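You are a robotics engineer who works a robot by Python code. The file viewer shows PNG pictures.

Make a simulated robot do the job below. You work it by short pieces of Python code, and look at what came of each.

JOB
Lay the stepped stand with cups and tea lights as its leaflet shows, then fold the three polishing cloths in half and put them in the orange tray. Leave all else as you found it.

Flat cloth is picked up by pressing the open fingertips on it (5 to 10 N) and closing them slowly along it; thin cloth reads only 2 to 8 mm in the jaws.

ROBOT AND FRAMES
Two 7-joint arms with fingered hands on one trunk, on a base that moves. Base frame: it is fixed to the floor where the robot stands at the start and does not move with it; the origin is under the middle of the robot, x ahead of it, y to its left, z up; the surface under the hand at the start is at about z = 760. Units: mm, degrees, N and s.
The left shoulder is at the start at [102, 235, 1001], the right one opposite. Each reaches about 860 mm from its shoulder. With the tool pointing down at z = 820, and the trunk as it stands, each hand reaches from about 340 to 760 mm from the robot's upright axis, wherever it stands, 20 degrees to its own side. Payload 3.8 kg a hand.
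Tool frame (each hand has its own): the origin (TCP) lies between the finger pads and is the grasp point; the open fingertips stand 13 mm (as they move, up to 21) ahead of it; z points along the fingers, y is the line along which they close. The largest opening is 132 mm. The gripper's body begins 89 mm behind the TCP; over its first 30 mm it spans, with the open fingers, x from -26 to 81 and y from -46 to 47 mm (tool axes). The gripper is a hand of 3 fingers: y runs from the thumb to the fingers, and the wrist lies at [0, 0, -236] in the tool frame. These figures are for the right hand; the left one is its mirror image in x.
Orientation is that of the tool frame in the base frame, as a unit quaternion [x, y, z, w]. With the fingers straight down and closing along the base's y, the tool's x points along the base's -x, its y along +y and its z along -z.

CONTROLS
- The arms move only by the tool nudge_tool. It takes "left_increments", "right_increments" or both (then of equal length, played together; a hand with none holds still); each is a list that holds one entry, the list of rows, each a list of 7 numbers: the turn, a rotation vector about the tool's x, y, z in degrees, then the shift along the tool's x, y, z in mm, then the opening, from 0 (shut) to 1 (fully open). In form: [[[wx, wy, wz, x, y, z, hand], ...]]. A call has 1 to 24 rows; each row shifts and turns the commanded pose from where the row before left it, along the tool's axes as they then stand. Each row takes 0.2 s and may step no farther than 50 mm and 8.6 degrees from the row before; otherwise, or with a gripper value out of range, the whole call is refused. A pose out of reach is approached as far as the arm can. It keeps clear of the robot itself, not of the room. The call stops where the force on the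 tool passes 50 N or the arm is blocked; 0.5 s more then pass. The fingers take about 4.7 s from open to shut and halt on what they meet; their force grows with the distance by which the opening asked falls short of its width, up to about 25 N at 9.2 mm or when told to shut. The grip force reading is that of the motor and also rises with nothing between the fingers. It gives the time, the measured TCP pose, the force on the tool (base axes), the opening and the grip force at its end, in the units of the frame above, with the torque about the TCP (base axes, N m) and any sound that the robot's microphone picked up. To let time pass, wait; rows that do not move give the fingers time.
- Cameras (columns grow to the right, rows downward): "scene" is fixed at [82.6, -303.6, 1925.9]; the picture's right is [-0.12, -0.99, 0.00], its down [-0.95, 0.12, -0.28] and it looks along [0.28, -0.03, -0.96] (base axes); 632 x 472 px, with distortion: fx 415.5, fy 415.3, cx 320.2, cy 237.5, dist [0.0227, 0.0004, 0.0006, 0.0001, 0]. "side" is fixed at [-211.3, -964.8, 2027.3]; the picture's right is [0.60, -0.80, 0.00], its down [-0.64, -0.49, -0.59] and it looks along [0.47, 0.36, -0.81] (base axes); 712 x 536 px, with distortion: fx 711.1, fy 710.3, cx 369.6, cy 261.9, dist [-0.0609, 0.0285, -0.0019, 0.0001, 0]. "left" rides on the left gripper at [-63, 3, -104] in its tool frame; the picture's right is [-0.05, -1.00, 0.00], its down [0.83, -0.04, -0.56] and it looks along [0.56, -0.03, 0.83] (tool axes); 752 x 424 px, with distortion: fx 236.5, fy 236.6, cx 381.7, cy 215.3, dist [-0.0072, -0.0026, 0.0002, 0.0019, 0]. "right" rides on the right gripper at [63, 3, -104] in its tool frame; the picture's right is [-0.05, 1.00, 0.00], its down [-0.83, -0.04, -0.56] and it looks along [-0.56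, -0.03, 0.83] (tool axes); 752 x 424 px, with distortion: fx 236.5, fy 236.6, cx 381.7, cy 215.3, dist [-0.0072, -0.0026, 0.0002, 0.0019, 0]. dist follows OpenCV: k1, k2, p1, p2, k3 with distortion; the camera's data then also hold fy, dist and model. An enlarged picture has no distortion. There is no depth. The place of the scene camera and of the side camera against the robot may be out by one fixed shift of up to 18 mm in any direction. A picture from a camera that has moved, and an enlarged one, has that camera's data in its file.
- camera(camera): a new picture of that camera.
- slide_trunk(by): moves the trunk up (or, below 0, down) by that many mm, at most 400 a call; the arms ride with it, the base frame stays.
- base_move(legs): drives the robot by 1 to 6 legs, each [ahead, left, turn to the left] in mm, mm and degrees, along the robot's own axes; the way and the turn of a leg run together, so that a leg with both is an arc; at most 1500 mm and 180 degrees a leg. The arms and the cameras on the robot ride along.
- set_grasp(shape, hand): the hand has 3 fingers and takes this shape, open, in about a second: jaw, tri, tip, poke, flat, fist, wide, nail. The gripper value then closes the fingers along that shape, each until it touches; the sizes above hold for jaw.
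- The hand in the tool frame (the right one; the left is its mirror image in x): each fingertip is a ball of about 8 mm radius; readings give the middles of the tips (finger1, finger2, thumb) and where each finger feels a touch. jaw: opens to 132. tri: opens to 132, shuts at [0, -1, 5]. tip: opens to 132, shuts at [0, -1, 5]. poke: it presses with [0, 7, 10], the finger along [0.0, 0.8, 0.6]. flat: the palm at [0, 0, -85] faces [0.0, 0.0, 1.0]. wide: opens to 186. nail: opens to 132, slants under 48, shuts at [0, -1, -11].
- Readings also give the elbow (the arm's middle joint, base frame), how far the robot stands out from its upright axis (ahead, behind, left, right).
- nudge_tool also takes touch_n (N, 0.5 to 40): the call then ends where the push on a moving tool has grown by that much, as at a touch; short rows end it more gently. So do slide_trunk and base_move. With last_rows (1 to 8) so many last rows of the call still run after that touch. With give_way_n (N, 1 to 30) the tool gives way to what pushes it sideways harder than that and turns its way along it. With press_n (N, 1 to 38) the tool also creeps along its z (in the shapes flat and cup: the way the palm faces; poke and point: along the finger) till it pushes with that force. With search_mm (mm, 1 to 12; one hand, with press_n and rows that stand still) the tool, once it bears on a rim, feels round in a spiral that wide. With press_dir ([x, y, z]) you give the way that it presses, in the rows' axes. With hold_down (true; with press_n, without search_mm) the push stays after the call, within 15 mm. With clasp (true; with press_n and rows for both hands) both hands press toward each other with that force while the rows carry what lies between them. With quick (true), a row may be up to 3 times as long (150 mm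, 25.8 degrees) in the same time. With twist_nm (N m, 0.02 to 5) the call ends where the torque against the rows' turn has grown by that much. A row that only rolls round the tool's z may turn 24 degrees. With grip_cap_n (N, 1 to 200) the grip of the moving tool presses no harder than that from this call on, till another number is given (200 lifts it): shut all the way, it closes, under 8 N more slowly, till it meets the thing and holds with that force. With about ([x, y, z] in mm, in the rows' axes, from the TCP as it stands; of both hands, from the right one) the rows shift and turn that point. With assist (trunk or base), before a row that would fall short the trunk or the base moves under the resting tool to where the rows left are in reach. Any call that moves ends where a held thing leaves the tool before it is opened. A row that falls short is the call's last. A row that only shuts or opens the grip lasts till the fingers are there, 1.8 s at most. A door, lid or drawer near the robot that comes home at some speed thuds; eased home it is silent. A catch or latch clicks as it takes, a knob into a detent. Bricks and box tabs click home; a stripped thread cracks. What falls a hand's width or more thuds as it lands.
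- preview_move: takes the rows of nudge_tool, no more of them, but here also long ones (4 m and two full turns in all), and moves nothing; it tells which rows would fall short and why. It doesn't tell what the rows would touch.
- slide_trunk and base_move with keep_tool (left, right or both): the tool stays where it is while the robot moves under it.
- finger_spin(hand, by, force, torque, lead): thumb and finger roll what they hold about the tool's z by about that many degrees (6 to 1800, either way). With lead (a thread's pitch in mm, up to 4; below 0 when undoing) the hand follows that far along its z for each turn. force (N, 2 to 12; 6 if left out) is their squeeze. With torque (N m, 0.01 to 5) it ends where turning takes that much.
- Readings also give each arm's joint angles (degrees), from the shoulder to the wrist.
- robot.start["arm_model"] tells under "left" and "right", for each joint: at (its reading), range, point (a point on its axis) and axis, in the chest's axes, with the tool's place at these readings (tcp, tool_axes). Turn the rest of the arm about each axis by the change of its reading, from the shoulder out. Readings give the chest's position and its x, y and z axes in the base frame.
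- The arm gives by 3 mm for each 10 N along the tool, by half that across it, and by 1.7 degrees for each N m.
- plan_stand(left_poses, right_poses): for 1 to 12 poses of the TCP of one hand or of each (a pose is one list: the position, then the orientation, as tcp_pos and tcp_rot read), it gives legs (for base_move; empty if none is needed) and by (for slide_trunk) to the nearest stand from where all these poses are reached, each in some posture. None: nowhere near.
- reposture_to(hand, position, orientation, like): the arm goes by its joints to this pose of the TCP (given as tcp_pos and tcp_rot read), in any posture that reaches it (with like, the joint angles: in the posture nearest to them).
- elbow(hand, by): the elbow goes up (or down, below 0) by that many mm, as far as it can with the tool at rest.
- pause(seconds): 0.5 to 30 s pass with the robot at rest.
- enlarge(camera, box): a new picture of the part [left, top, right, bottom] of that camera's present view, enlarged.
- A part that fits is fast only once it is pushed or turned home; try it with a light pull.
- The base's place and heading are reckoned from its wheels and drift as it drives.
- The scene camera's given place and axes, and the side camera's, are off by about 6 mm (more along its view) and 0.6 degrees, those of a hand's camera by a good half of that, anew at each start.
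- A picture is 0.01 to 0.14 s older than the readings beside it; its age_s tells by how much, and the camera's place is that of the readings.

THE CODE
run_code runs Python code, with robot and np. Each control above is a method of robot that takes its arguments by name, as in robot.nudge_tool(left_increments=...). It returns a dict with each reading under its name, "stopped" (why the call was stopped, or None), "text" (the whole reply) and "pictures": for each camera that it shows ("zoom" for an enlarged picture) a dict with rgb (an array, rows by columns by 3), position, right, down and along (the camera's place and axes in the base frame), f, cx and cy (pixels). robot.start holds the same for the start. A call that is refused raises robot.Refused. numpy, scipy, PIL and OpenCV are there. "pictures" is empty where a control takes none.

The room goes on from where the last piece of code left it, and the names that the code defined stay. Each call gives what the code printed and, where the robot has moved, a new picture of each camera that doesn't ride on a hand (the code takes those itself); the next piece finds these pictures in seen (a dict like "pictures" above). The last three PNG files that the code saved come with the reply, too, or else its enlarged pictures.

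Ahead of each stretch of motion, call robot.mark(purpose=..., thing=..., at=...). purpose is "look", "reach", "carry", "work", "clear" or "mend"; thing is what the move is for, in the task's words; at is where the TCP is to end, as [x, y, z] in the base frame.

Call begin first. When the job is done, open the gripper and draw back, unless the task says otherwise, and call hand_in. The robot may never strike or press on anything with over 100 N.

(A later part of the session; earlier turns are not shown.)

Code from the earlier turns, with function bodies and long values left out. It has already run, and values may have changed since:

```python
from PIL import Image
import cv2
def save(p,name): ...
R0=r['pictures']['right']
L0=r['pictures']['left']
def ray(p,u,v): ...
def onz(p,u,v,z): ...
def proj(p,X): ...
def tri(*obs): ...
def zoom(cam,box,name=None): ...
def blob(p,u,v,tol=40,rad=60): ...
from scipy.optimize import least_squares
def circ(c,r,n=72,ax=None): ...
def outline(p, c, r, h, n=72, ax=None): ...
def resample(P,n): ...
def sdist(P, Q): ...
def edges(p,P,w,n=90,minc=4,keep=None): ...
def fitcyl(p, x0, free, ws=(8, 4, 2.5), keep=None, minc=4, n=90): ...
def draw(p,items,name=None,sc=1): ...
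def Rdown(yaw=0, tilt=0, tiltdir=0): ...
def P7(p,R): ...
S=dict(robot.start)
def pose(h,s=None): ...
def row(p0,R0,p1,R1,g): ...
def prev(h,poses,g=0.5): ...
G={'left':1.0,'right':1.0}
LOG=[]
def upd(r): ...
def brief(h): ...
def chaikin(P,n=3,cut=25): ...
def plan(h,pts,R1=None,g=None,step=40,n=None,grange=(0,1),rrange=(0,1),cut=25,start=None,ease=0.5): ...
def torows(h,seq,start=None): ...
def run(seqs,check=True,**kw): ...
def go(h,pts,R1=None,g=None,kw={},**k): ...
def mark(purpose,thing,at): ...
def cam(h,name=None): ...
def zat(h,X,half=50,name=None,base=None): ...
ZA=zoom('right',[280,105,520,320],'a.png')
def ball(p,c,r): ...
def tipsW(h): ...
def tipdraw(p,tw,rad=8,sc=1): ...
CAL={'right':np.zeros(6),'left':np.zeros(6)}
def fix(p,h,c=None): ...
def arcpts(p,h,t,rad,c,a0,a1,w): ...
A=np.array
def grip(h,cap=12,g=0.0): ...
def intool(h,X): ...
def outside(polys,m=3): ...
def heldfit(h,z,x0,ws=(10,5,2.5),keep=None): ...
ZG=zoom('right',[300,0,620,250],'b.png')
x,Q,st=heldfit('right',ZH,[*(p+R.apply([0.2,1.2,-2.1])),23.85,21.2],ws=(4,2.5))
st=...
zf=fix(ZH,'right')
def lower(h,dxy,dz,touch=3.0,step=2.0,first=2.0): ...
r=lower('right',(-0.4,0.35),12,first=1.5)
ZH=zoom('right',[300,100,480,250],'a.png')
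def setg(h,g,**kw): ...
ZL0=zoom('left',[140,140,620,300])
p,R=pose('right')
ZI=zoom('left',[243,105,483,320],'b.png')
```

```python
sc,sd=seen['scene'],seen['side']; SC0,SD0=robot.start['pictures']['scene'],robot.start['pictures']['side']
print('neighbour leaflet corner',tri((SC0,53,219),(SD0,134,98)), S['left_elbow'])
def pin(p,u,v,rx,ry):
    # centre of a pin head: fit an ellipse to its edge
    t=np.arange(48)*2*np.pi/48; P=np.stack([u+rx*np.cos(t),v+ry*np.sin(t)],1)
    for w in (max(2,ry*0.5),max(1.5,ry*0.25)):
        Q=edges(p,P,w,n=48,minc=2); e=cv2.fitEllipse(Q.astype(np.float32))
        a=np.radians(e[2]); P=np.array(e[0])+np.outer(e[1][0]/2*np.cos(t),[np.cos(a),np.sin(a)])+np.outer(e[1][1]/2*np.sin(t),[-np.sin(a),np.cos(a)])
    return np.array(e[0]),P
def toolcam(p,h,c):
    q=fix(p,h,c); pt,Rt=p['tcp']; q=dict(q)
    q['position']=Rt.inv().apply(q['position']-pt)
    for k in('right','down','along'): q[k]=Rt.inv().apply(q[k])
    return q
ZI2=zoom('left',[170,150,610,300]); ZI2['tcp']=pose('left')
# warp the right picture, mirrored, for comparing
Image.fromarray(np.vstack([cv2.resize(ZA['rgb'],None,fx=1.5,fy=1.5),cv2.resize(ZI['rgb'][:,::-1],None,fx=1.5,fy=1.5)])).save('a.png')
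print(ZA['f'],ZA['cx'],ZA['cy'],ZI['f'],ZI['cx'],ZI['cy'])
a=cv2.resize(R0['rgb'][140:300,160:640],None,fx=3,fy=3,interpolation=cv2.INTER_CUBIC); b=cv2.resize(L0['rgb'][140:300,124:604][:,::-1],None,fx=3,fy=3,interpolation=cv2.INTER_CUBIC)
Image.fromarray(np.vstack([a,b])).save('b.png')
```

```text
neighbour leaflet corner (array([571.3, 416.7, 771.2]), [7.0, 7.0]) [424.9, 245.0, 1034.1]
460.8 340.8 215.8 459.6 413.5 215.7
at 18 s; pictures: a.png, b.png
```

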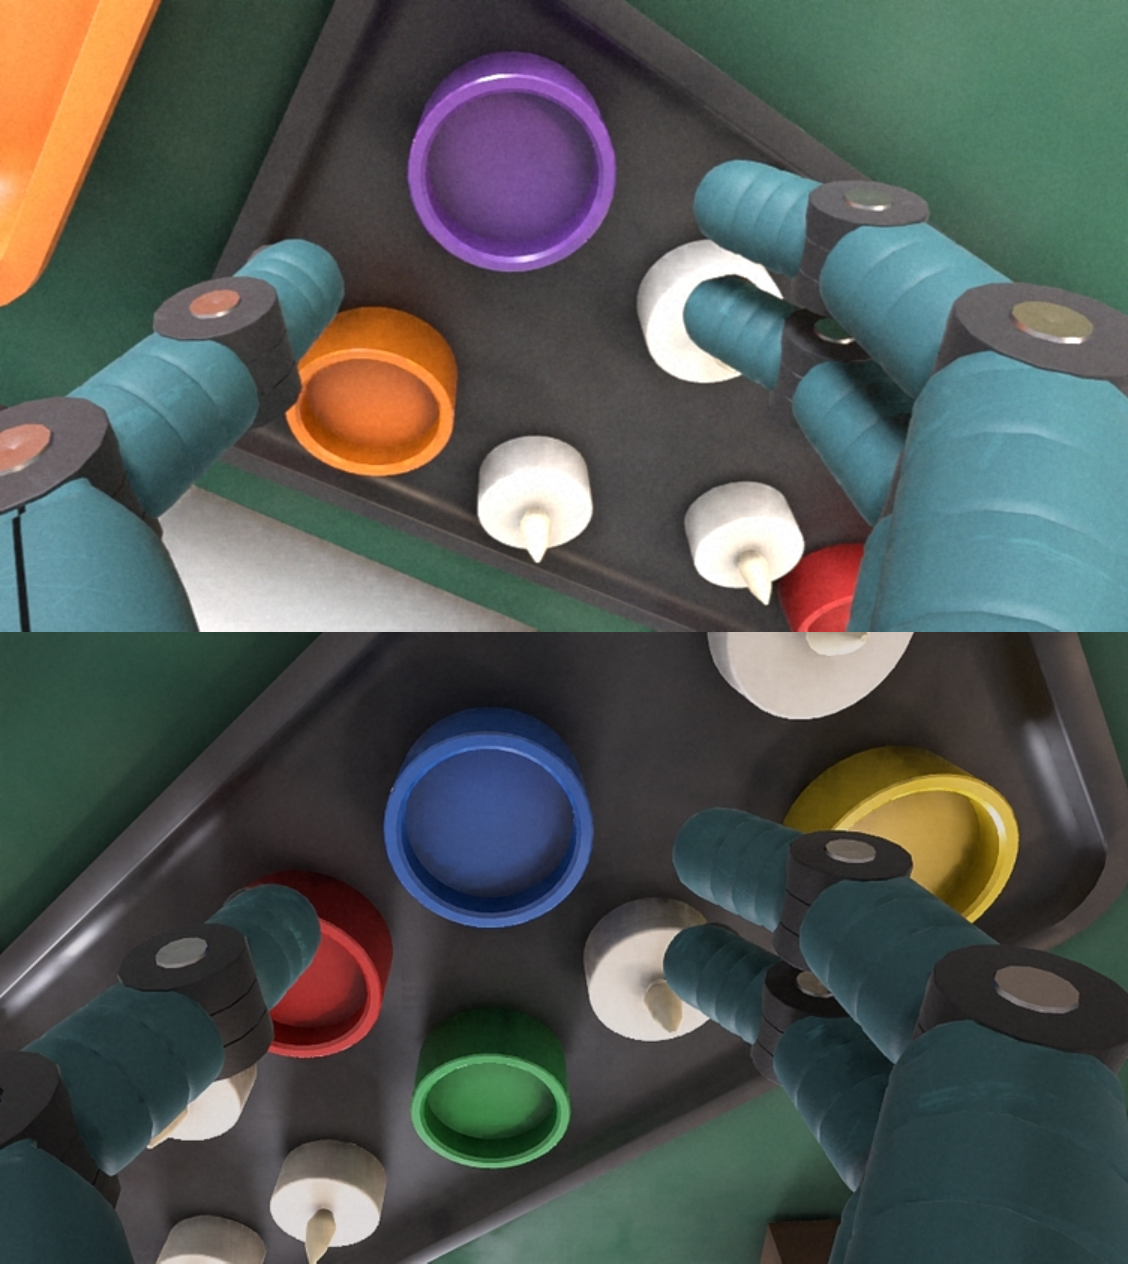

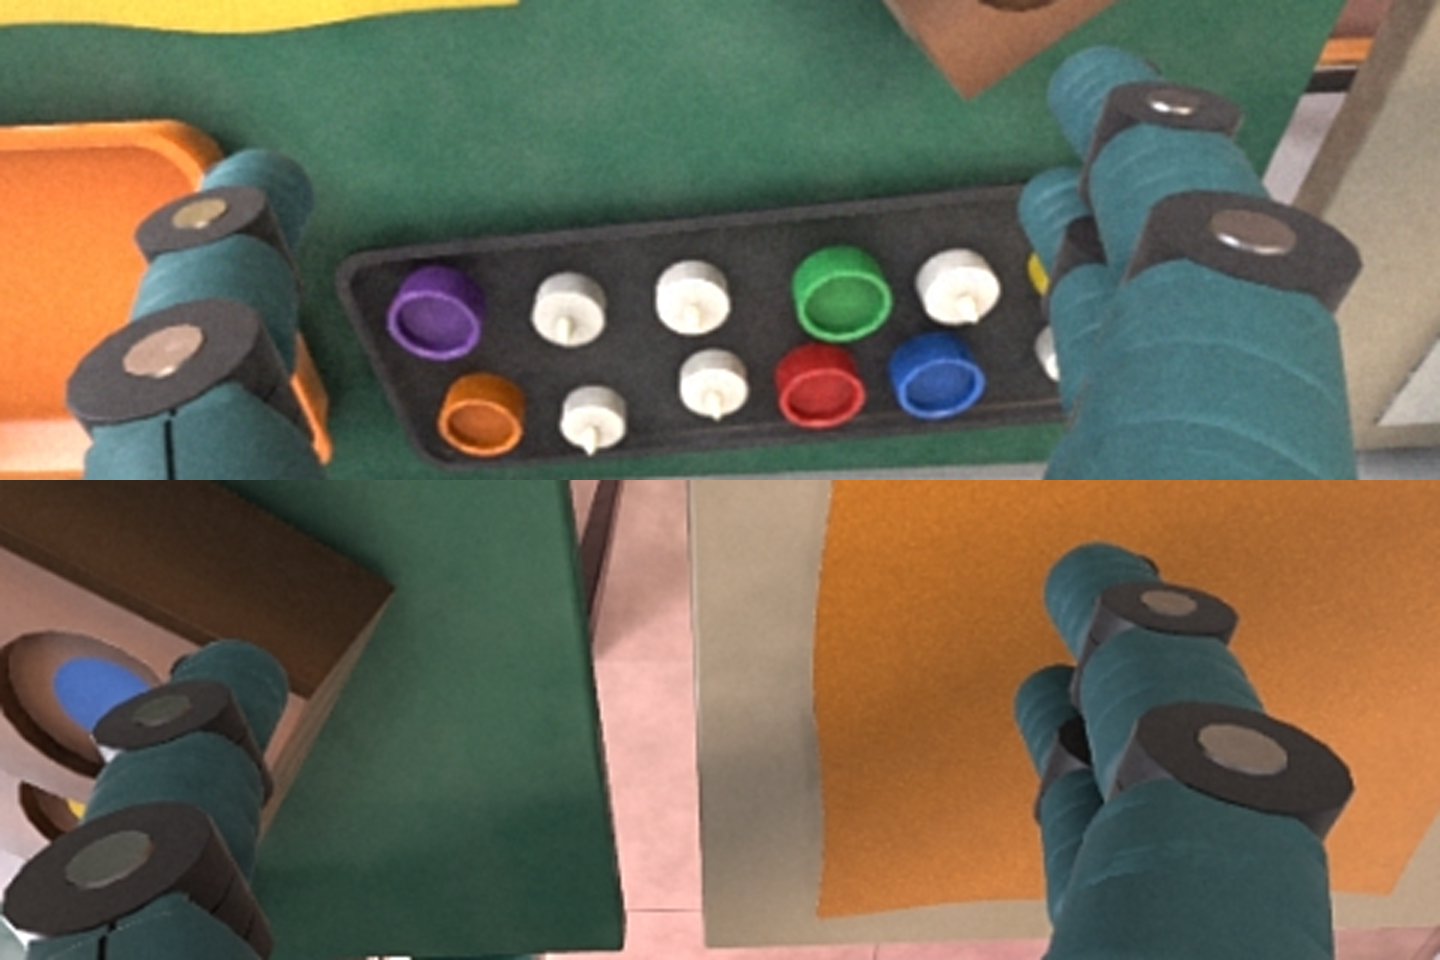

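```python
fr=A([(200,213),(162,350),(1172,100),(1252,230),(262,150),(313,200),(1100,46),(1049,97),(1018,213),(1062,167)],float)
fl=A([(162,229),(107,378),(1168,121),(1242,267),(233,161),(288,208),(1097,64),(1046,116),(1015,230),(1060,185)],float)
ur=(fr+.5)/3-.5+[160,140]; ul=(fl+.5)/3-.5; ul=np.stack([124+479-ul[:,0],ul[:,1]+140],1)
tr=toolcam(R0,'right',None); xs=[10,10,21.5,21.5,6,0,18,12,-12,-6]
XT=[]
for (u,v),xx in zip(ur,xs):
    o,d=ray(tr,u,v); XT.append(o+d*(xx-o[0])/d[0])
XT=A(XT); print(XT)
XL=XT*[-1,1,1]
def f(c): return np.r_[(proj(toolcam(L0,'left',c),XL)-ul).ravel(),c[3:]/0.6]
s=least_squares(f,np.zeros(6)); print(np.round(s.x,2).tolist(),np.round(s.fun,1))
CAL['left']=s.x.copy()
zf=fix(ZI,'left'); FL={}
for nm,X,r_,h_ in [('blue',(684,101,790),23.85,21.2),('green',(619,40,790),23.85,21.2),('T2',(619,-39,785),19,16)]:
    uv=dict(blue=(427,130),green=(425,318),T2=(533,384))[nm]
    x,Q,st=fitcyl(zf,[*onz(zf,*uv,X[2]),r_,h_],[0,1,2],ws=(10,5,2.5),minc=2); print(nm,x,st); FL[nm]=x
```

```text
[[ 10.  -73.  -14.4]
 [ 10.  -60.2 -45.5]
 [ 21.5  71.  -14.9]
 [ 21.5  60.7 -46.5]
 [  6.  -78.7  14.9]
 [  0.  -66.5   5.1]
 [ 18.   77.6  16. ]
 [ 12.   66.8   8.5]
 [-12.   66.7   8.4]
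 [ -6.   76.5  15. ]]
[-2.17, 3.34, 1.86, 0.81, 0.09, 0.03] [-0.2 -0.3 -0.  -0.4  0.1  0.4 -1.1  0.3 -0.9 -0.4  0.6  1.4 -0.  -0.9  0.8 -0.7  1.   0.6  0.7 -0.1  1.4  0.1  0.1]
blue [687.1  98.7 791.7  23.9  21.2] (86, 85, 0.24)
green [621.9  38.9 792.9  23.9  21.2] (74, 63, 0.31)
T2 [620.9 -40.5 788.6  19.   16. ] (88, 82, 0.26)
at 18 s; pictures: none, as the robot has not moved
```

```python
CAL['right']=np.array([1.5,-3.4,-4.5,-0.8,0,0])
tr=toolcam(R0,'right',None); XT=[]
for (u,v),xx in zip(ur,xs):
    o,d=ray(tr,u,v); XT.append(o+d*(xx-o[0])/d[0])
XL=A(XT)*[-1,1,1]
s=least_squares(f,np.zeros(6)); CAL['left']=s.x.copy(); print(np.round(s.x,2).tolist())
zf=fix(ZI,'left'); x,Q,st=fitcyl(zf,FL['blue'],[0,1,2],ws=(5,2.5),minc=2); print(x,st)
Rg=Rdown(39); tgt=x[:3]-Rg.apply([0,0.6,0]); tgt[2]=x[2]-1.5
mark('reach','blue cup',tgt)
go('left',[[tgt[0],tgt[1],812],tgt],Rg,g=57/132,grange=(0,0.3),step=12)
ZJ=zoom('left',[243,130,483,300],'a.png'); ZJ['tcp']=pose('left')
x,Q,st=heldfit('left',ZJ,x,ws=(6,3)); print(x,st,intool('left',x))
```

```text
[-2.14, 2.25, 1.83, 0.16, 0.08, -0.05]
[686.8  99.2 791.7  23.9  21.2] (87, 86, 0.19)
left t=19.1 p=[686.2  98.5 790.4] yaw=39.0 z=[0.003, -0.001, -1.0] F=[0.2, 0.4, 0.3] T=[-0.06, 0.02, 0.0] open=57.1 gf=0.0 tips=[[-11.8, 35.9, 5.6], [12.3, 35.8, 5.2], [0.1, -37.8, 4.4]] stop=None
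[687.4  99.1 791.4  23.9  21.2] (116, 100, 0.21) [-1.4 -0.3 -1. ]
at 19 s; pictures: scene, side, a.png
```

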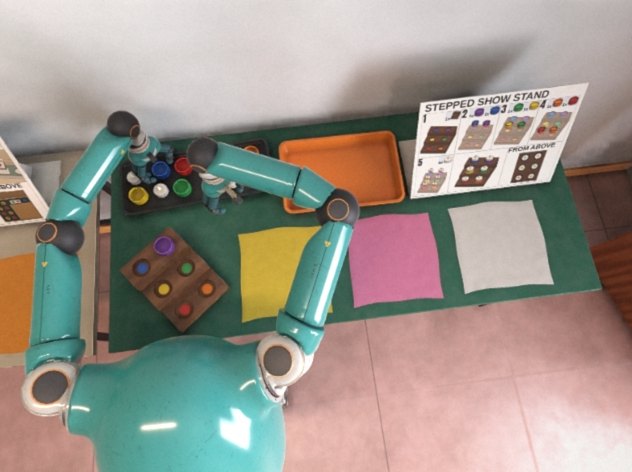

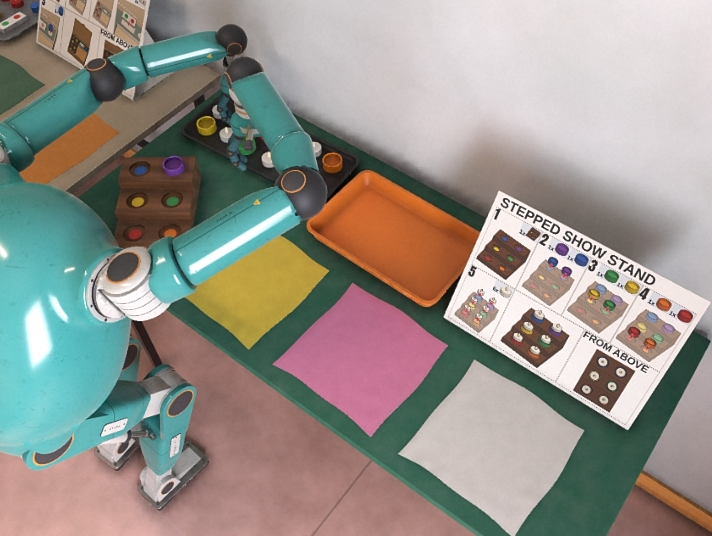

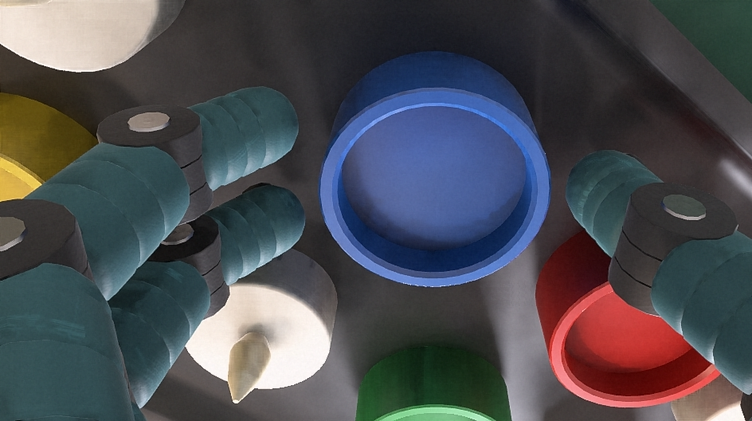

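```python
grip('left',12); print(S.get('left_touch'))
p,R=pose('left')
mark('carry','blue cup',[378,133,852])
r=go('left',[p+[0,0,60],[560,125,905],[374,129,905]],Rdown(39),step=40)
CL2=cam('left','a.png')
ZK=zoom('left',[283,90,483,260],'b.png'); ZK['tcp']=pose('left')
```

```text
left t=20.5 p=[686.2  98.6 790.7] yaw=39.2 z=[0.004, 0.001, -1.0] F=[0.2, 0.2, 0.3] T=[-0.02, 0.02, 0.0] open=40.9 gf=11.9 tips=[[-11.7, 27.4, 5.1], [12.4, 29.9, 4.9], [0.3, -28.2, 4.2]] stop=None
[[-8.8, 23.3, 4.7], [8.6, 23.3, 4.9], [-0.6, -22.7, 4.1]]
left t=23.4 p=[374.3 131.3 906. ] yaw=38.5 z=[-0.006, -0.006, -1.0] F=[0.4, 0.3, -0.5] T=[-0.05, 0.07, 0.0] open=40.3 gf=12.0 tips=[[-11.7, 27.4, 5.1], [12.4, 29.9, 4.9], [0.3, -28.2, 4.2]] stop=None
at 23 s; pictures: scene, side, a.png, b.png
```

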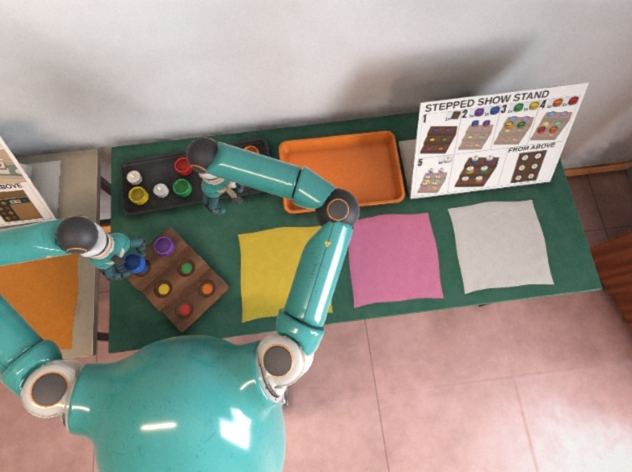

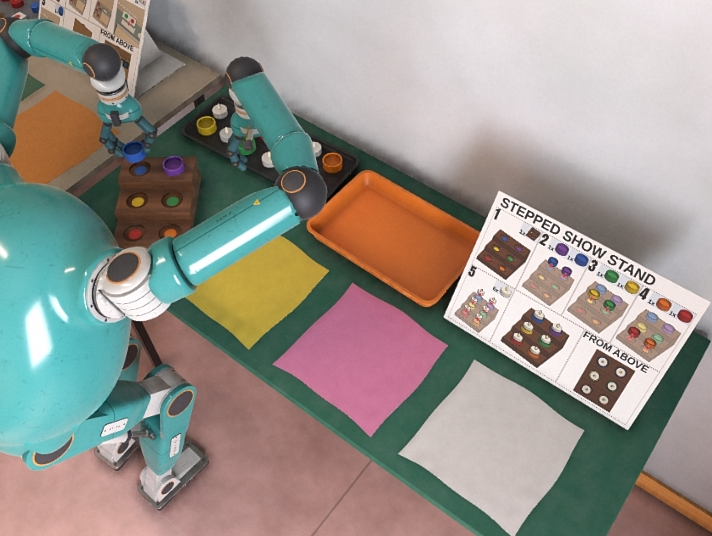

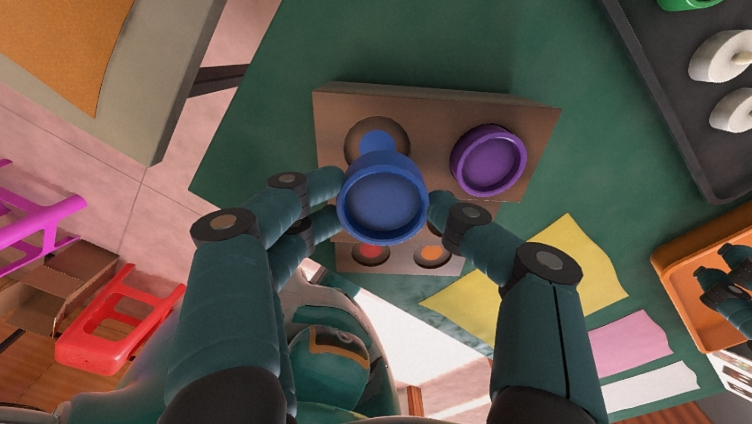

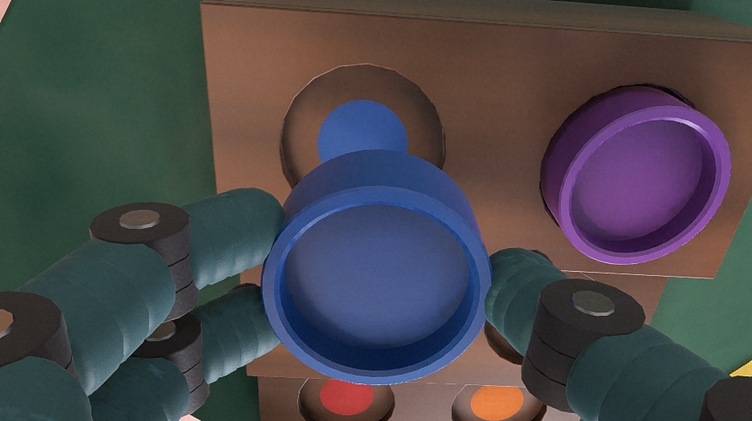

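```python
def fitmulti(p,X0,parts,ws=(12,6,3),free=(0,1,2),keep=None,minc=2):
    # parts: list of (offset xyz, r, h, weight); one common shift
    X=np.array(X0,float); free=list(free)
    for w in ws:
        Qs=[edges(p,outline(p,X+o,r,h),w,keep=keep,minc=minc,n=120) for o,r,h,wt in parts]
        def f(v):
            Y=X.copy(); Y[free]=v
            return np.concatenate([wt*sdist(outline(p,Y+o,r,h),Q) for (o,r,h,wt),Q in zip(parts,Qs) if len(Q)])
        s=least_squares(f,X[free],loss='cauchy',f_scale=max(0.5,w/6)); X[free]=s.x
    return X,Qs,(len(s.fun),int((abs(s.fun)<1).sum()),round(float(np.median(abs(s.fun))),2))
POCKET=[(A([0,0,0.]),13.85,0,1),(A([0,0,5.9]),24.6,0,0.7)]
CUP=[(A([0,0,0.]),23.85,21.2,1)]
HELD={}
def held(h,z,parts,off,ws=(8,4,2.5)):
    p,R=pose(h); X,Qs,st=fitmulti(fix(z,h),p+R.apply(off),parts,ws=ws); HELD[h]=intool(h,X)
    print('held',np.round(X,2).tolist(),st,'in tool',np.round(HELD[h],2).tolist()); return X,Qs
def show(z,h,things,name,sc=2):
    zf=fix(z,h); its=[]
    for X,parts,Qs in things:
        for (o,r,hh,w) in parts:
            its.append(('l',outline(zf,X+o,r,hh)))
            if hh: its.append(('l',proj(zf,circ(X+o,r))))
        for Q in Qs: its.append(('p',Q))
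    draw(z,its,name,sc)
def pocket_look(h,X0,off,name='a.png',ws=(14,7,3)):
    z=zoom(h,[293,95,473,250]); z['tcp']=pose(h); zf=fix(z,h)
    Xc,Qc=held(h,z,CUP,off)
    kp=outside([outline(zf,Xc,23.85,21.2)],4)
    Xd,_,st=fitmulti(zf,X0,POCKET[:1],ws=ws,keep=kp); print('dot',Xd,st)
    Xp,Qp,st=fitmulti(zf,Xd,POCKET,ws=(5,3),keep=kp); print('pocket',np.round(Xp,2).tolist(),st)
    show(z,h,[(Xc,CUP,Qc),(Xp,POCKET,Qp)],name)
    return Xc,Xp
Xc,Xp=pocket_look('left',[378.5,133,833],[-0.3,0.6,-1.2],ws=(20,10,5,3))
Xr,_,st=fitmulti(fix(ZK,'left'),Xp+[49.3,-61.8,21.2],[(A([0,0,0.]),23.85,15,1)],ws=(8,4,2.5)); print('purple',Xr,st)
```

```text
held [374.64, 133.15, 906.8] (109, 87, 0.28) in tool [-1.41, 1.23, -0.81]
dot [376.7 140.4 831.6] (70, 70, 0.23)
pocket [376.8, 140.39, 831.92] (142, 137, 0.23)
purple [425.   81.5 858. ] (98, 80, 0.31)
at 23 s; pictures: a.png
```

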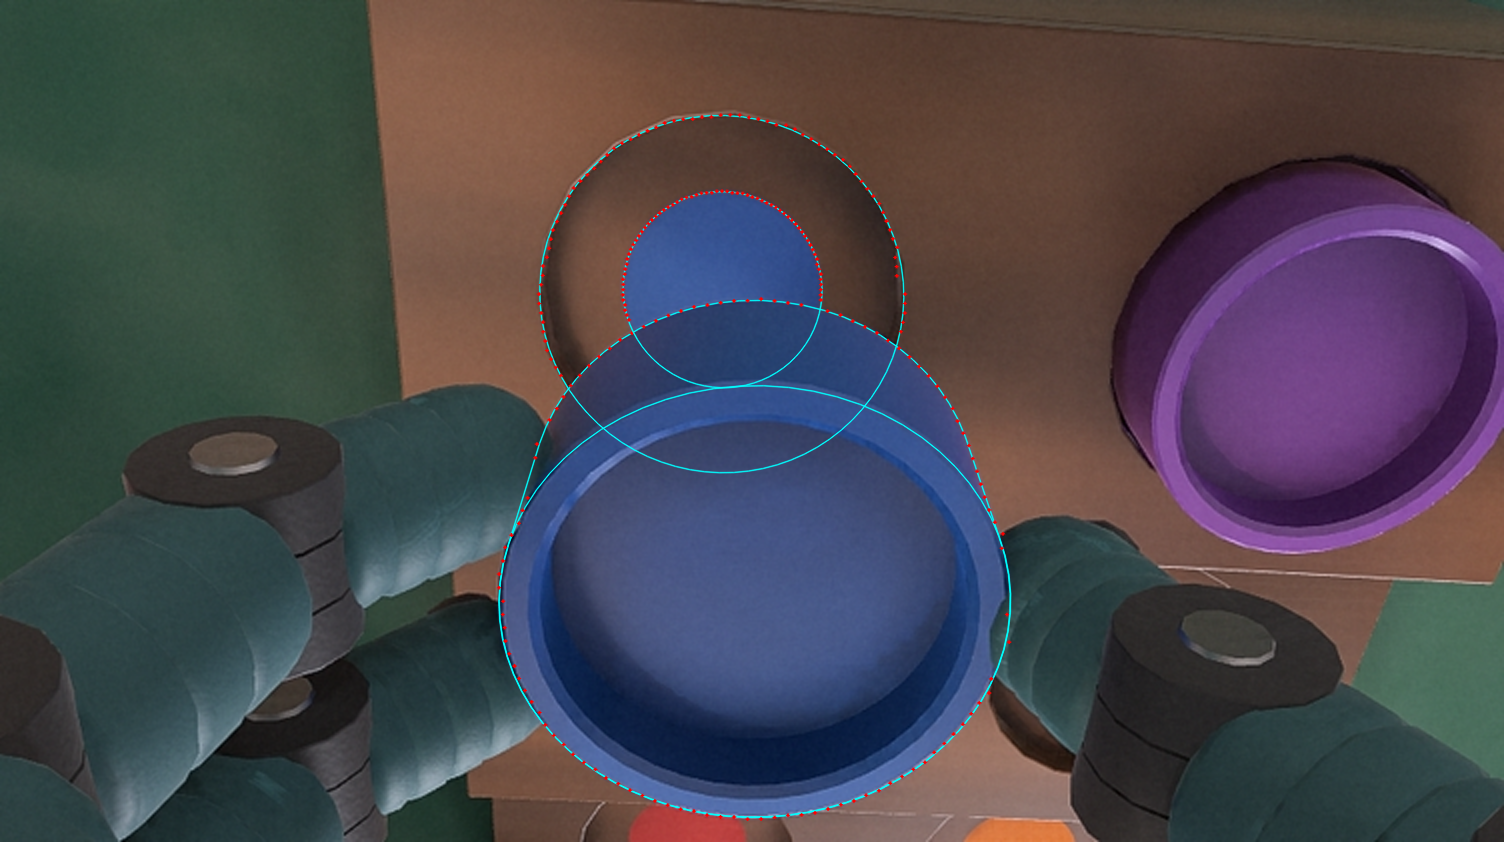

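```python
def approach(h,Xc,Xp,hh,rimz,gap=4.0,level=True):
    p,R=pose(h); off=R.inv().apply(Xc-p)
    y=R.apply([0,1,0]); R1=Rdown(np.degrees(np.arctan2(y[1],y[0]))-90) if level else R
    top=np.array([Xp[0],Xp[1],rimz+gap+hh]); t=top-R1.apply(off)
    return go(h,[t+[0,0,min(18,(p[2]-t[2])*0.45)],t],R1,step=12,cut=8,rrange=(0,0.6))
def rim_check(h,Xp,name='a.png'):
    z=zoom(h,[303,115,463,250]); z['tcp']=pose(h); zf=fix(z,h)
    Xc,Qc=held(h,z,CUP,HELD[h],ws=(3,2))
    kp=outside([outline(zf,Xc,23.85,21.2)],4.0)
    u0,v0=proj(zf,Xp+[0,0,5.9])[0]
    kp2=lambda q,a,b: kp(q,a,b) and q[1]<v0-25 and b.sum()>a.sum()
    X,Qp,st=fitmulti(zf,Xp,POCKET[1:],ws=(8,4,3),free=(0,1),keep=kp2); print('rim',np.round(X,2).tolist(),st,'corr',np.round((X-Xc)[:2],2).tolist(),'to seat',round(Xc[2]-21.2-X[2],1))
    show(z,h,[(Xc,CUP,Qc),(X,POCKET[1:],Qp)],name)
    return Xc,X
approach('left',Xc,Xp,21.2,Xp[2]+5.9,gap=5)
Xc,Xp2=rim_check('left',Xp)
```

```text
left t=24.6 p=[377.1 138.2 863.5] yaw=38.5 z=[0.001, 0.003, -1.0] F=[-0.3, 0.1, -0.4] T=[-0.01, -0.06, 0.0] open=40.3 gf=11.8 tips=[[-11.7, 27.4, 5.1], [12.4, 29.9, 4.9], [0.3, -28.2, 4.2]] stop=None
held [377.53, 139.99, 864.11] (106, 94, 0.27) in tool [-1.45, 1.13, -0.6]
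rim [377.52, 140.09, 831.92] (48, 45, 0.34) corr [-0.01, 0.1] to seat 11.0
at 25 s; pictures: scene, side, a.png
```

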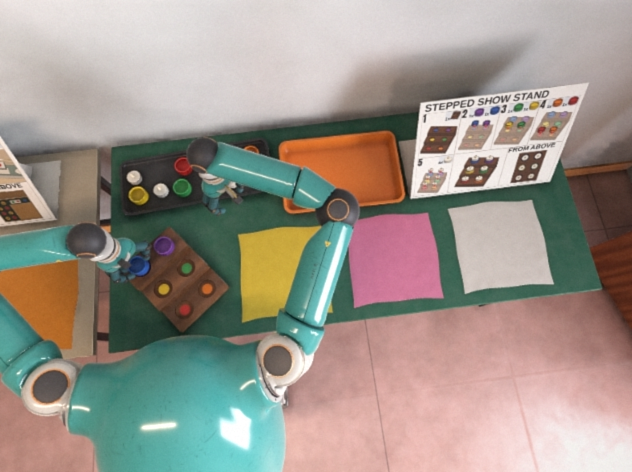

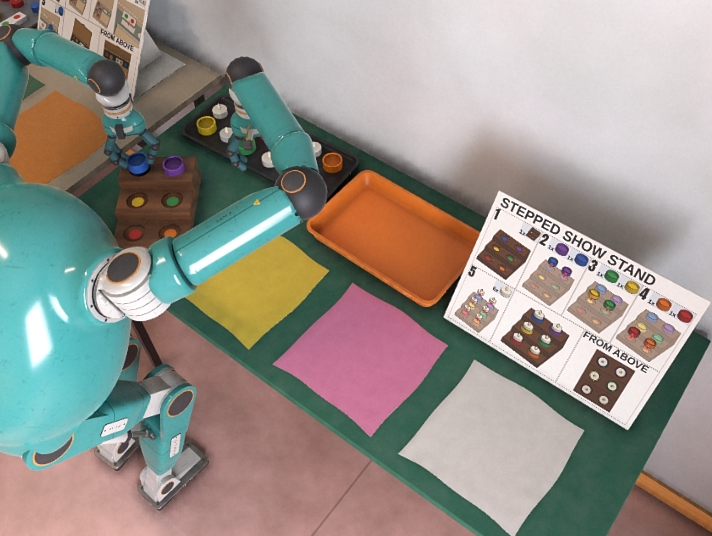

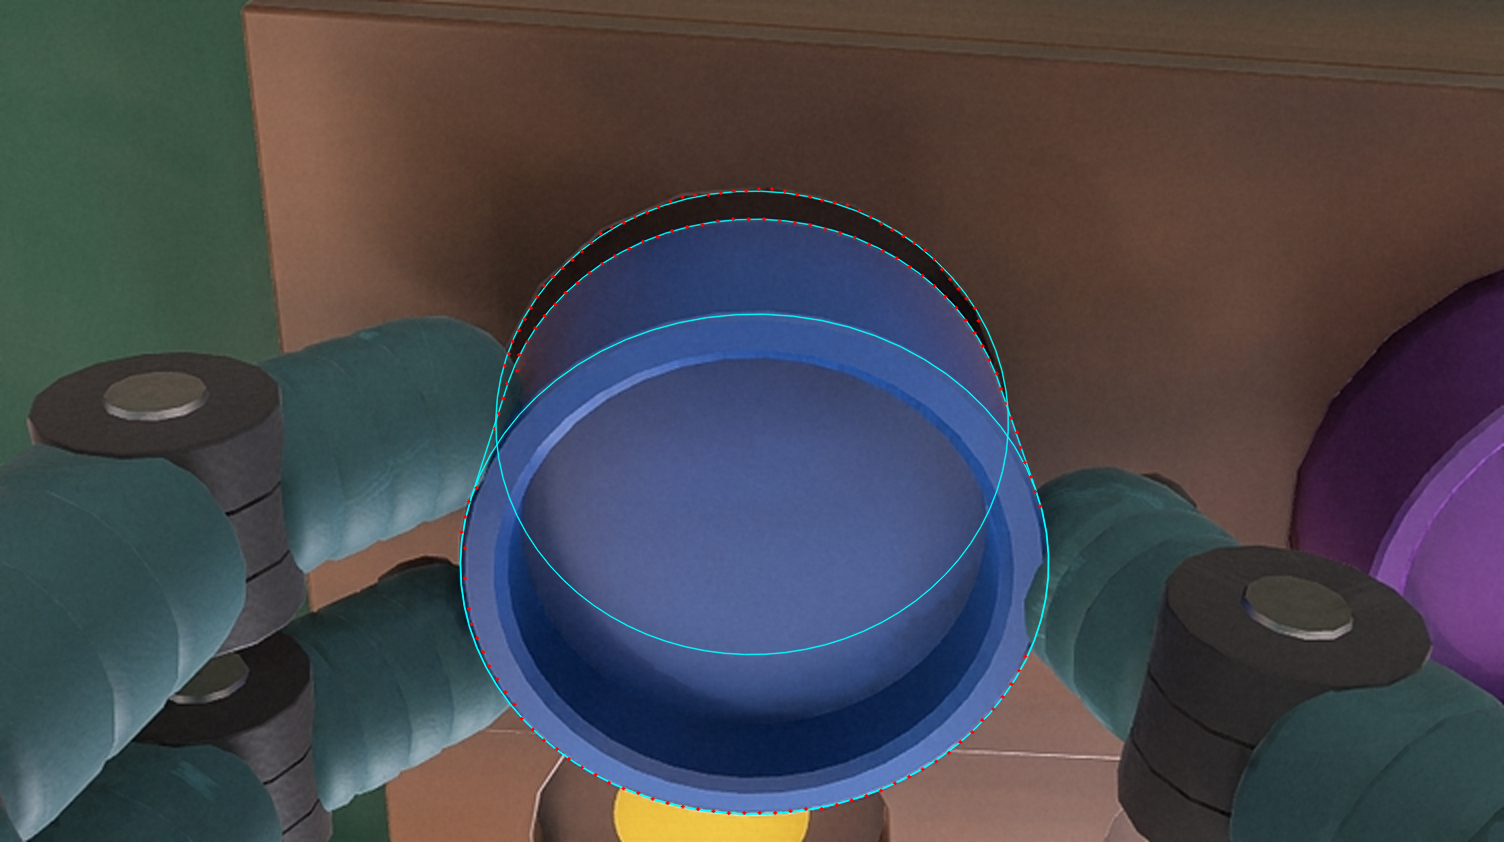

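```python
z0=pose('left')[0][2]
r=lower('left',(Xp2-Xc)[:2],13.2)
print('went',z0-pose('left')[0][2],S.get('left_touch'))
zoom('left',[303,115,463,250],'a.png');
```

```text
left t=26.8 p=[377.4 138.4 851.6] yaw=38.5 z=[0.001, 0.003, -1.0] F=[0.1, 0.3, 1.3] T=[0.0, 0.04, 0.0] open=40.3 gf=11.2 tips=[[-11.7, 27.4, 5.1], [12.4, 29.9, 4.9], [0.3, -28.2, 4.2]] stop=stopped in row 7 (left hand): the force on the tool changed by as much as was asked; the commanded pose now lies on the row's line, as far along as the tool got
went 11.899999999999977 [[-8.9, 22.9, 5.0], [8.9, 23.6, 4.9], [-0.2, -21.5, 3.9]]
at 27 s; pictures: scene, side, a.png
```

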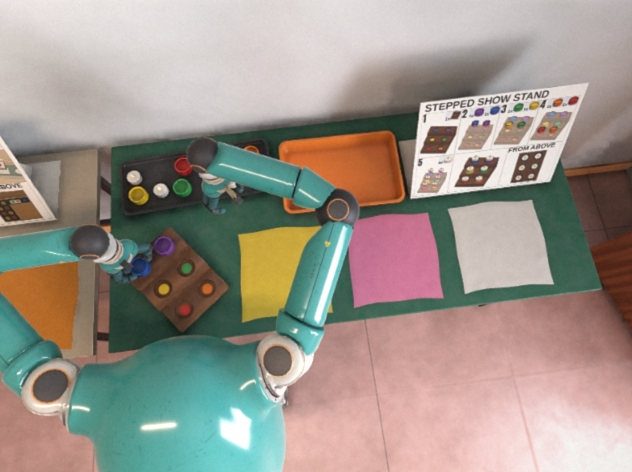

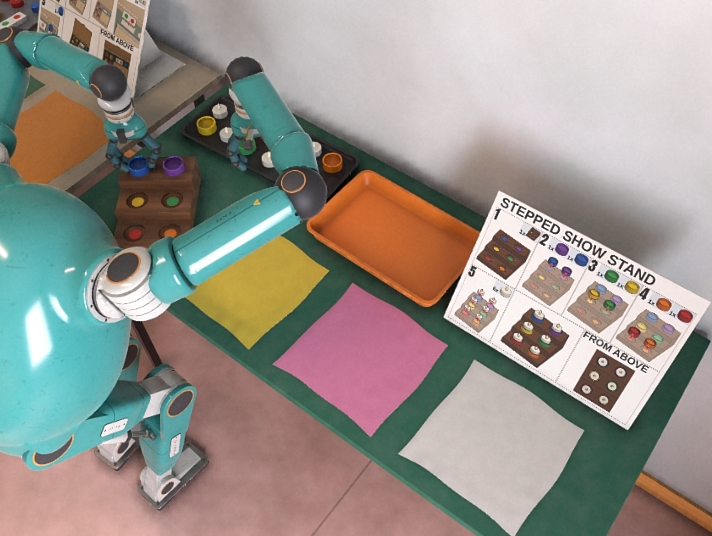

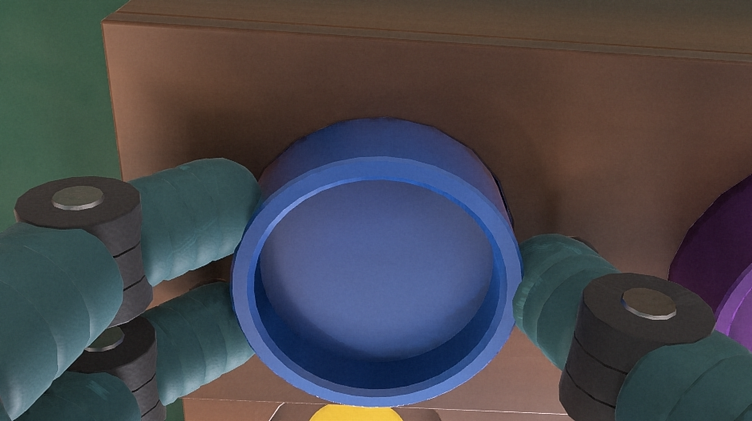

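```python
mark('clear','blue cup',[540,255,895])
setg('left',56/132)
p,R=pose('left')
go('left',[p+[0,0,46],[540,255,895]],None,step=40,cut=14)
mark('reach','green cup',[619.5,37.5,835])
go('right',[[608,20,872],[619.5,37.5,835]],Rdown(45),step=36)
def look_obj(h,X0,parts,name='a.png',ws=(16,8,4,2.5)):
    b=cam(h); z=zat(h,X0,75,base=fix(b,h)); zf=fix(z,h)
    X,Qs,st=fitmulti(zf,X0,parts,ws=ws); print('obj',np.round(X,2).tolist(),st)
    show(z,h,[(X,parts,Qs)],name,sc=1); return X
Xo=look_obj('right',[619.5,37.5,791],CUP)
```

```text
left t=27.9 p=[377.4 138.4 851.2] yaw=38.5 z=[0.001, 0.003, -1.0] F=[-0.1, 0.3, 0.2] T=[-0.05, -0.03, 0.0] open=55.2 gf=0.1 tips=[[-11.7, 36.7, 4.7], [12.4, 35.9, 5.1], [-0.4, -36.3, 4.0]] stop=None
left t=30.0 p=[538.7 255.9 895.5] yaw=38.9 z=[-0.006, -0.002, -1.0] F=[-0.3, -0.2, 0.4] T=[0.04, -0.07, 0.0] open=55.4 gf=0.1 tips=[[-11.7, 36.7, 4.7], [12.4, 35.9, 5.1], [0.5, -37.3, 4.3]] stop=None
right t=32.1 p=[619.8  37.5 834.5] yaw=44.8 z=[-0.002, -0.005, -1.0] F=[0.1, 0.0, 0.0] T=[0.0, 0.01, -0.01] open=56.0 gf=0.0 tips=[[12.2, 36.5, 4.7], [-11.7, 35.8, 5.3], [0.3, -37.2, 4.0]] stop=None
obj [621.07, 37.95, 791.43] (120, 119, 0.24)
at 32 s; pictures: scene, side, a.png
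```

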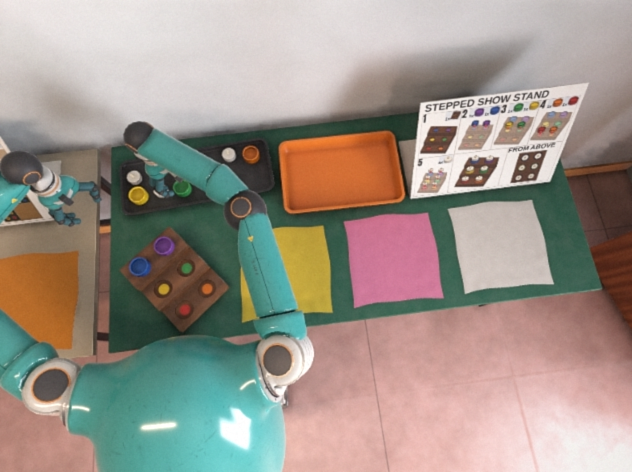

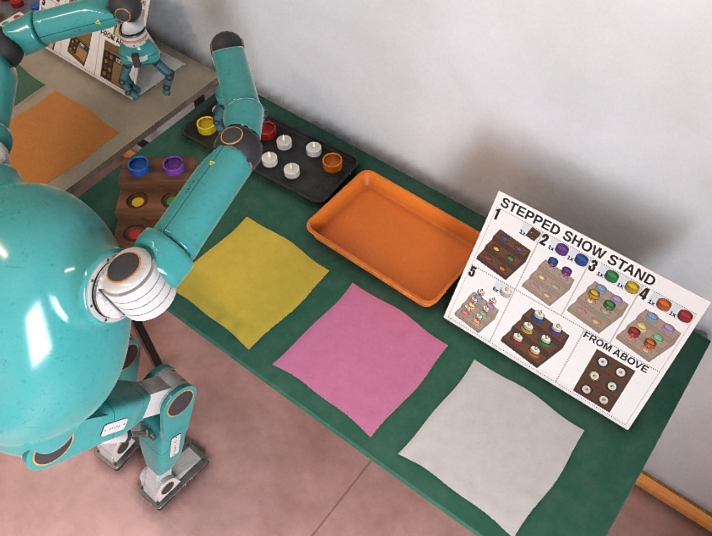

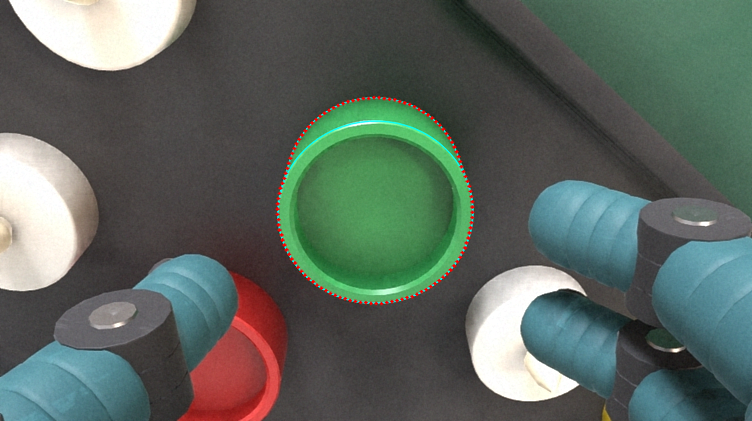

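```python
def pick(h,X,off,cap=12,yaw=None,g=None,thing=''):
    p,R=pose(h); y=R.apply([0,1,0]); Rg=Rdown(np.degrees(np.arctan2(y[1],y[0]))-90 if yaw is None else yaw)
    t=np.array(X)-Rg.apply(off)
    go(h,[[t[0],t[1],t[2]+22],t],Rg,g=g,grange=(0,0.3),rrange=(0,0.6),step=13,cut=8)
    F=S[h+'_ft_force']
    if S['stopped'] or np.linalg.norm(F)>2.5: raise RuntimeError('contact on the way down')
    grip(h,cap); print('touch',S.get(h+'_touch'))
pick('right',Xo,[0.2,0.8,-1.5])
assert 37<S['right_opening']<44
p,R=pose('right')
mark('carry','green cup',[370,25,828])
r=go('right',[p+[0,0,60],[520,20,895],[376,29,882]],Rdown(39),step=40)
Xc,Xp=pocket_look('right',[370,25,808],[0.2,0.9,-1.6],ws=(20,10,5,3))
```

```text
right t=33.6 p=[621.5  37.9 790.1] yaw=44.8 z=[-0.002, 0.004, -1.0] F=[0.4, 0.2, 0.0] T=[-0.03, 0.07, -0.01] open=56.0 gf=0.0 tips=[[12.2, 36.5, 4.7], [-11.7, 35.8, 5.3], [0.3, -37.2, 4.0]] stop=None
right t=34.9 p=[621.5  37.8 789.9] yaw=44.8 z=[-0.002, 0.004, -1.0] F=[0.2, 0.1, 0.0] T=[-0.03, 0.03, 0.0] open=41.7 gf=12.3 tips=[[11.9, 27.4, 4.7], [-11.9, 29.2, 5.2], [0.4, -29.1, 3.4]] stop=None
touch [[7.6, 22.9, 5.4], [-9.4, 23.7, 4.6], [-1.3, -23.3, 4.0]]
right t=37.4 p=[375.6  27.5 881. ] yaw=39.2 z=[0.004, 0.001, -1.0] F=[0.2, 0.2, 0.0] T=[-0.03, 0.03, 0.0] open=41.4 gf=12.0 tips=[[11.9, 27.4, 4.7], [-11.9, 29.2, 5.2], [0.4, -29.1, 3.4]] stop=None
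held [374.95, 28.71, 882.47] (112, 98, 0.25) in tool [-0.27, 1.34, -1.48]
dot [368.5  25.7 808.2] (67, 67, 0.02)
pocket [368.39, 25.53, 808.87] (140, 131, 0.23)
at 37 s; pictures: scene, side, a.png
```

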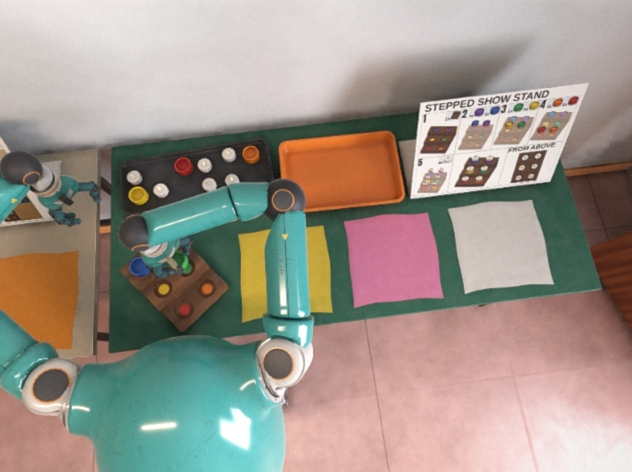

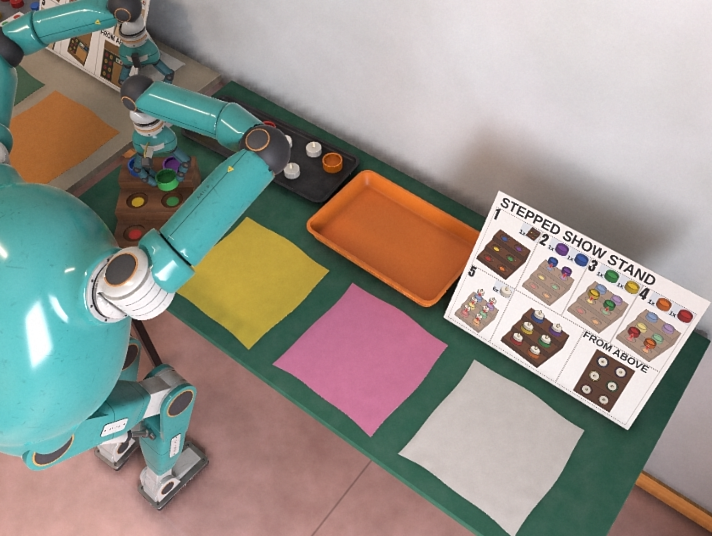

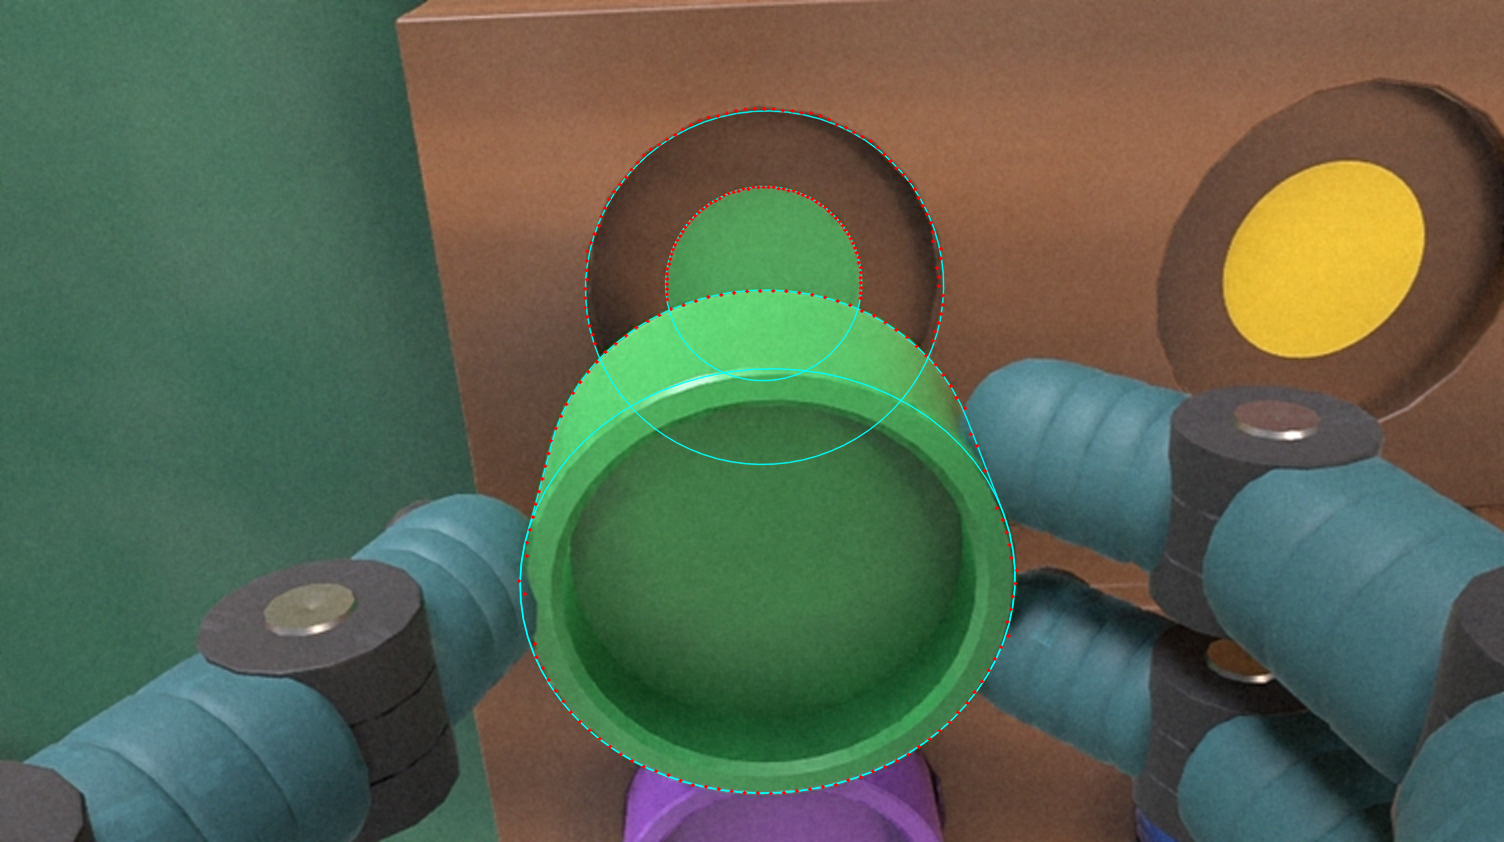

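```python
def seat_cup(h,Xc,Xp):
    approach(h,Xc,Xp,21.2,Xp[2]+5.9,gap=5)
    Xc,Xp2=rim_check(h,Xp)
    d=(Xp2-Xc)[:2]; assert np.linalg.norm(d)<1.8
    z0=pose(h)[0][2]; want=Xc[2]-21.2-Xp2[2]
    lower(h,d,want+2.6); went=z0-pose(h)[0][2]
    print('went',round(went,1),'of',round(want,1),S.get(h+'_touch'))
    zoom(h,[303,115,463,250],'b.png')
    return went-want
seat_cup('right',Xc,Xp)
```

```text
right t=39.0 p=[369.2  24.9 839.3] yaw=39.3 z=[0.002, 0.001, -1.0] F=[-0.1, 0.1, -0.1] T=[-0.04, 0.0, 0.0] open=41.4 gf=12.2 tips=[[11.9, 27.4, 4.7], [-11.9, 29.2, 5.2], [0.4, -29.1, 3.4]] stop=None
held [368.48, 26.02, 841.13] (108, 91, 0.28) in tool [-0.15, 1.32, -1.83]
rim [368.03, 25.05, 808.87] (50, 42, 0.44) corr [-0.46, -0.97] to seat 11.1
right t=40.9 p=[369.1  23.6 826.9] yaw=39.3 z=[0.003, 0.003, -1.0] F=[0.6, -0.3, 2.0] T=[0.04, 0.07, -0.01] open=41.2 gf=11.9 tips=[[11.9, 27.4, 4.7], [-11.9, 29.2, 5.2], [0.4, -29.1, 3.4]] stop=None
went 12.4 of 11.1 [[7.7, 22.5, 5.3], [-10.1, 22.2, 5.1], [-0.8, -22.6, 3.6]]
at 41 s; pictures: scene, side, a.png, b.png
```

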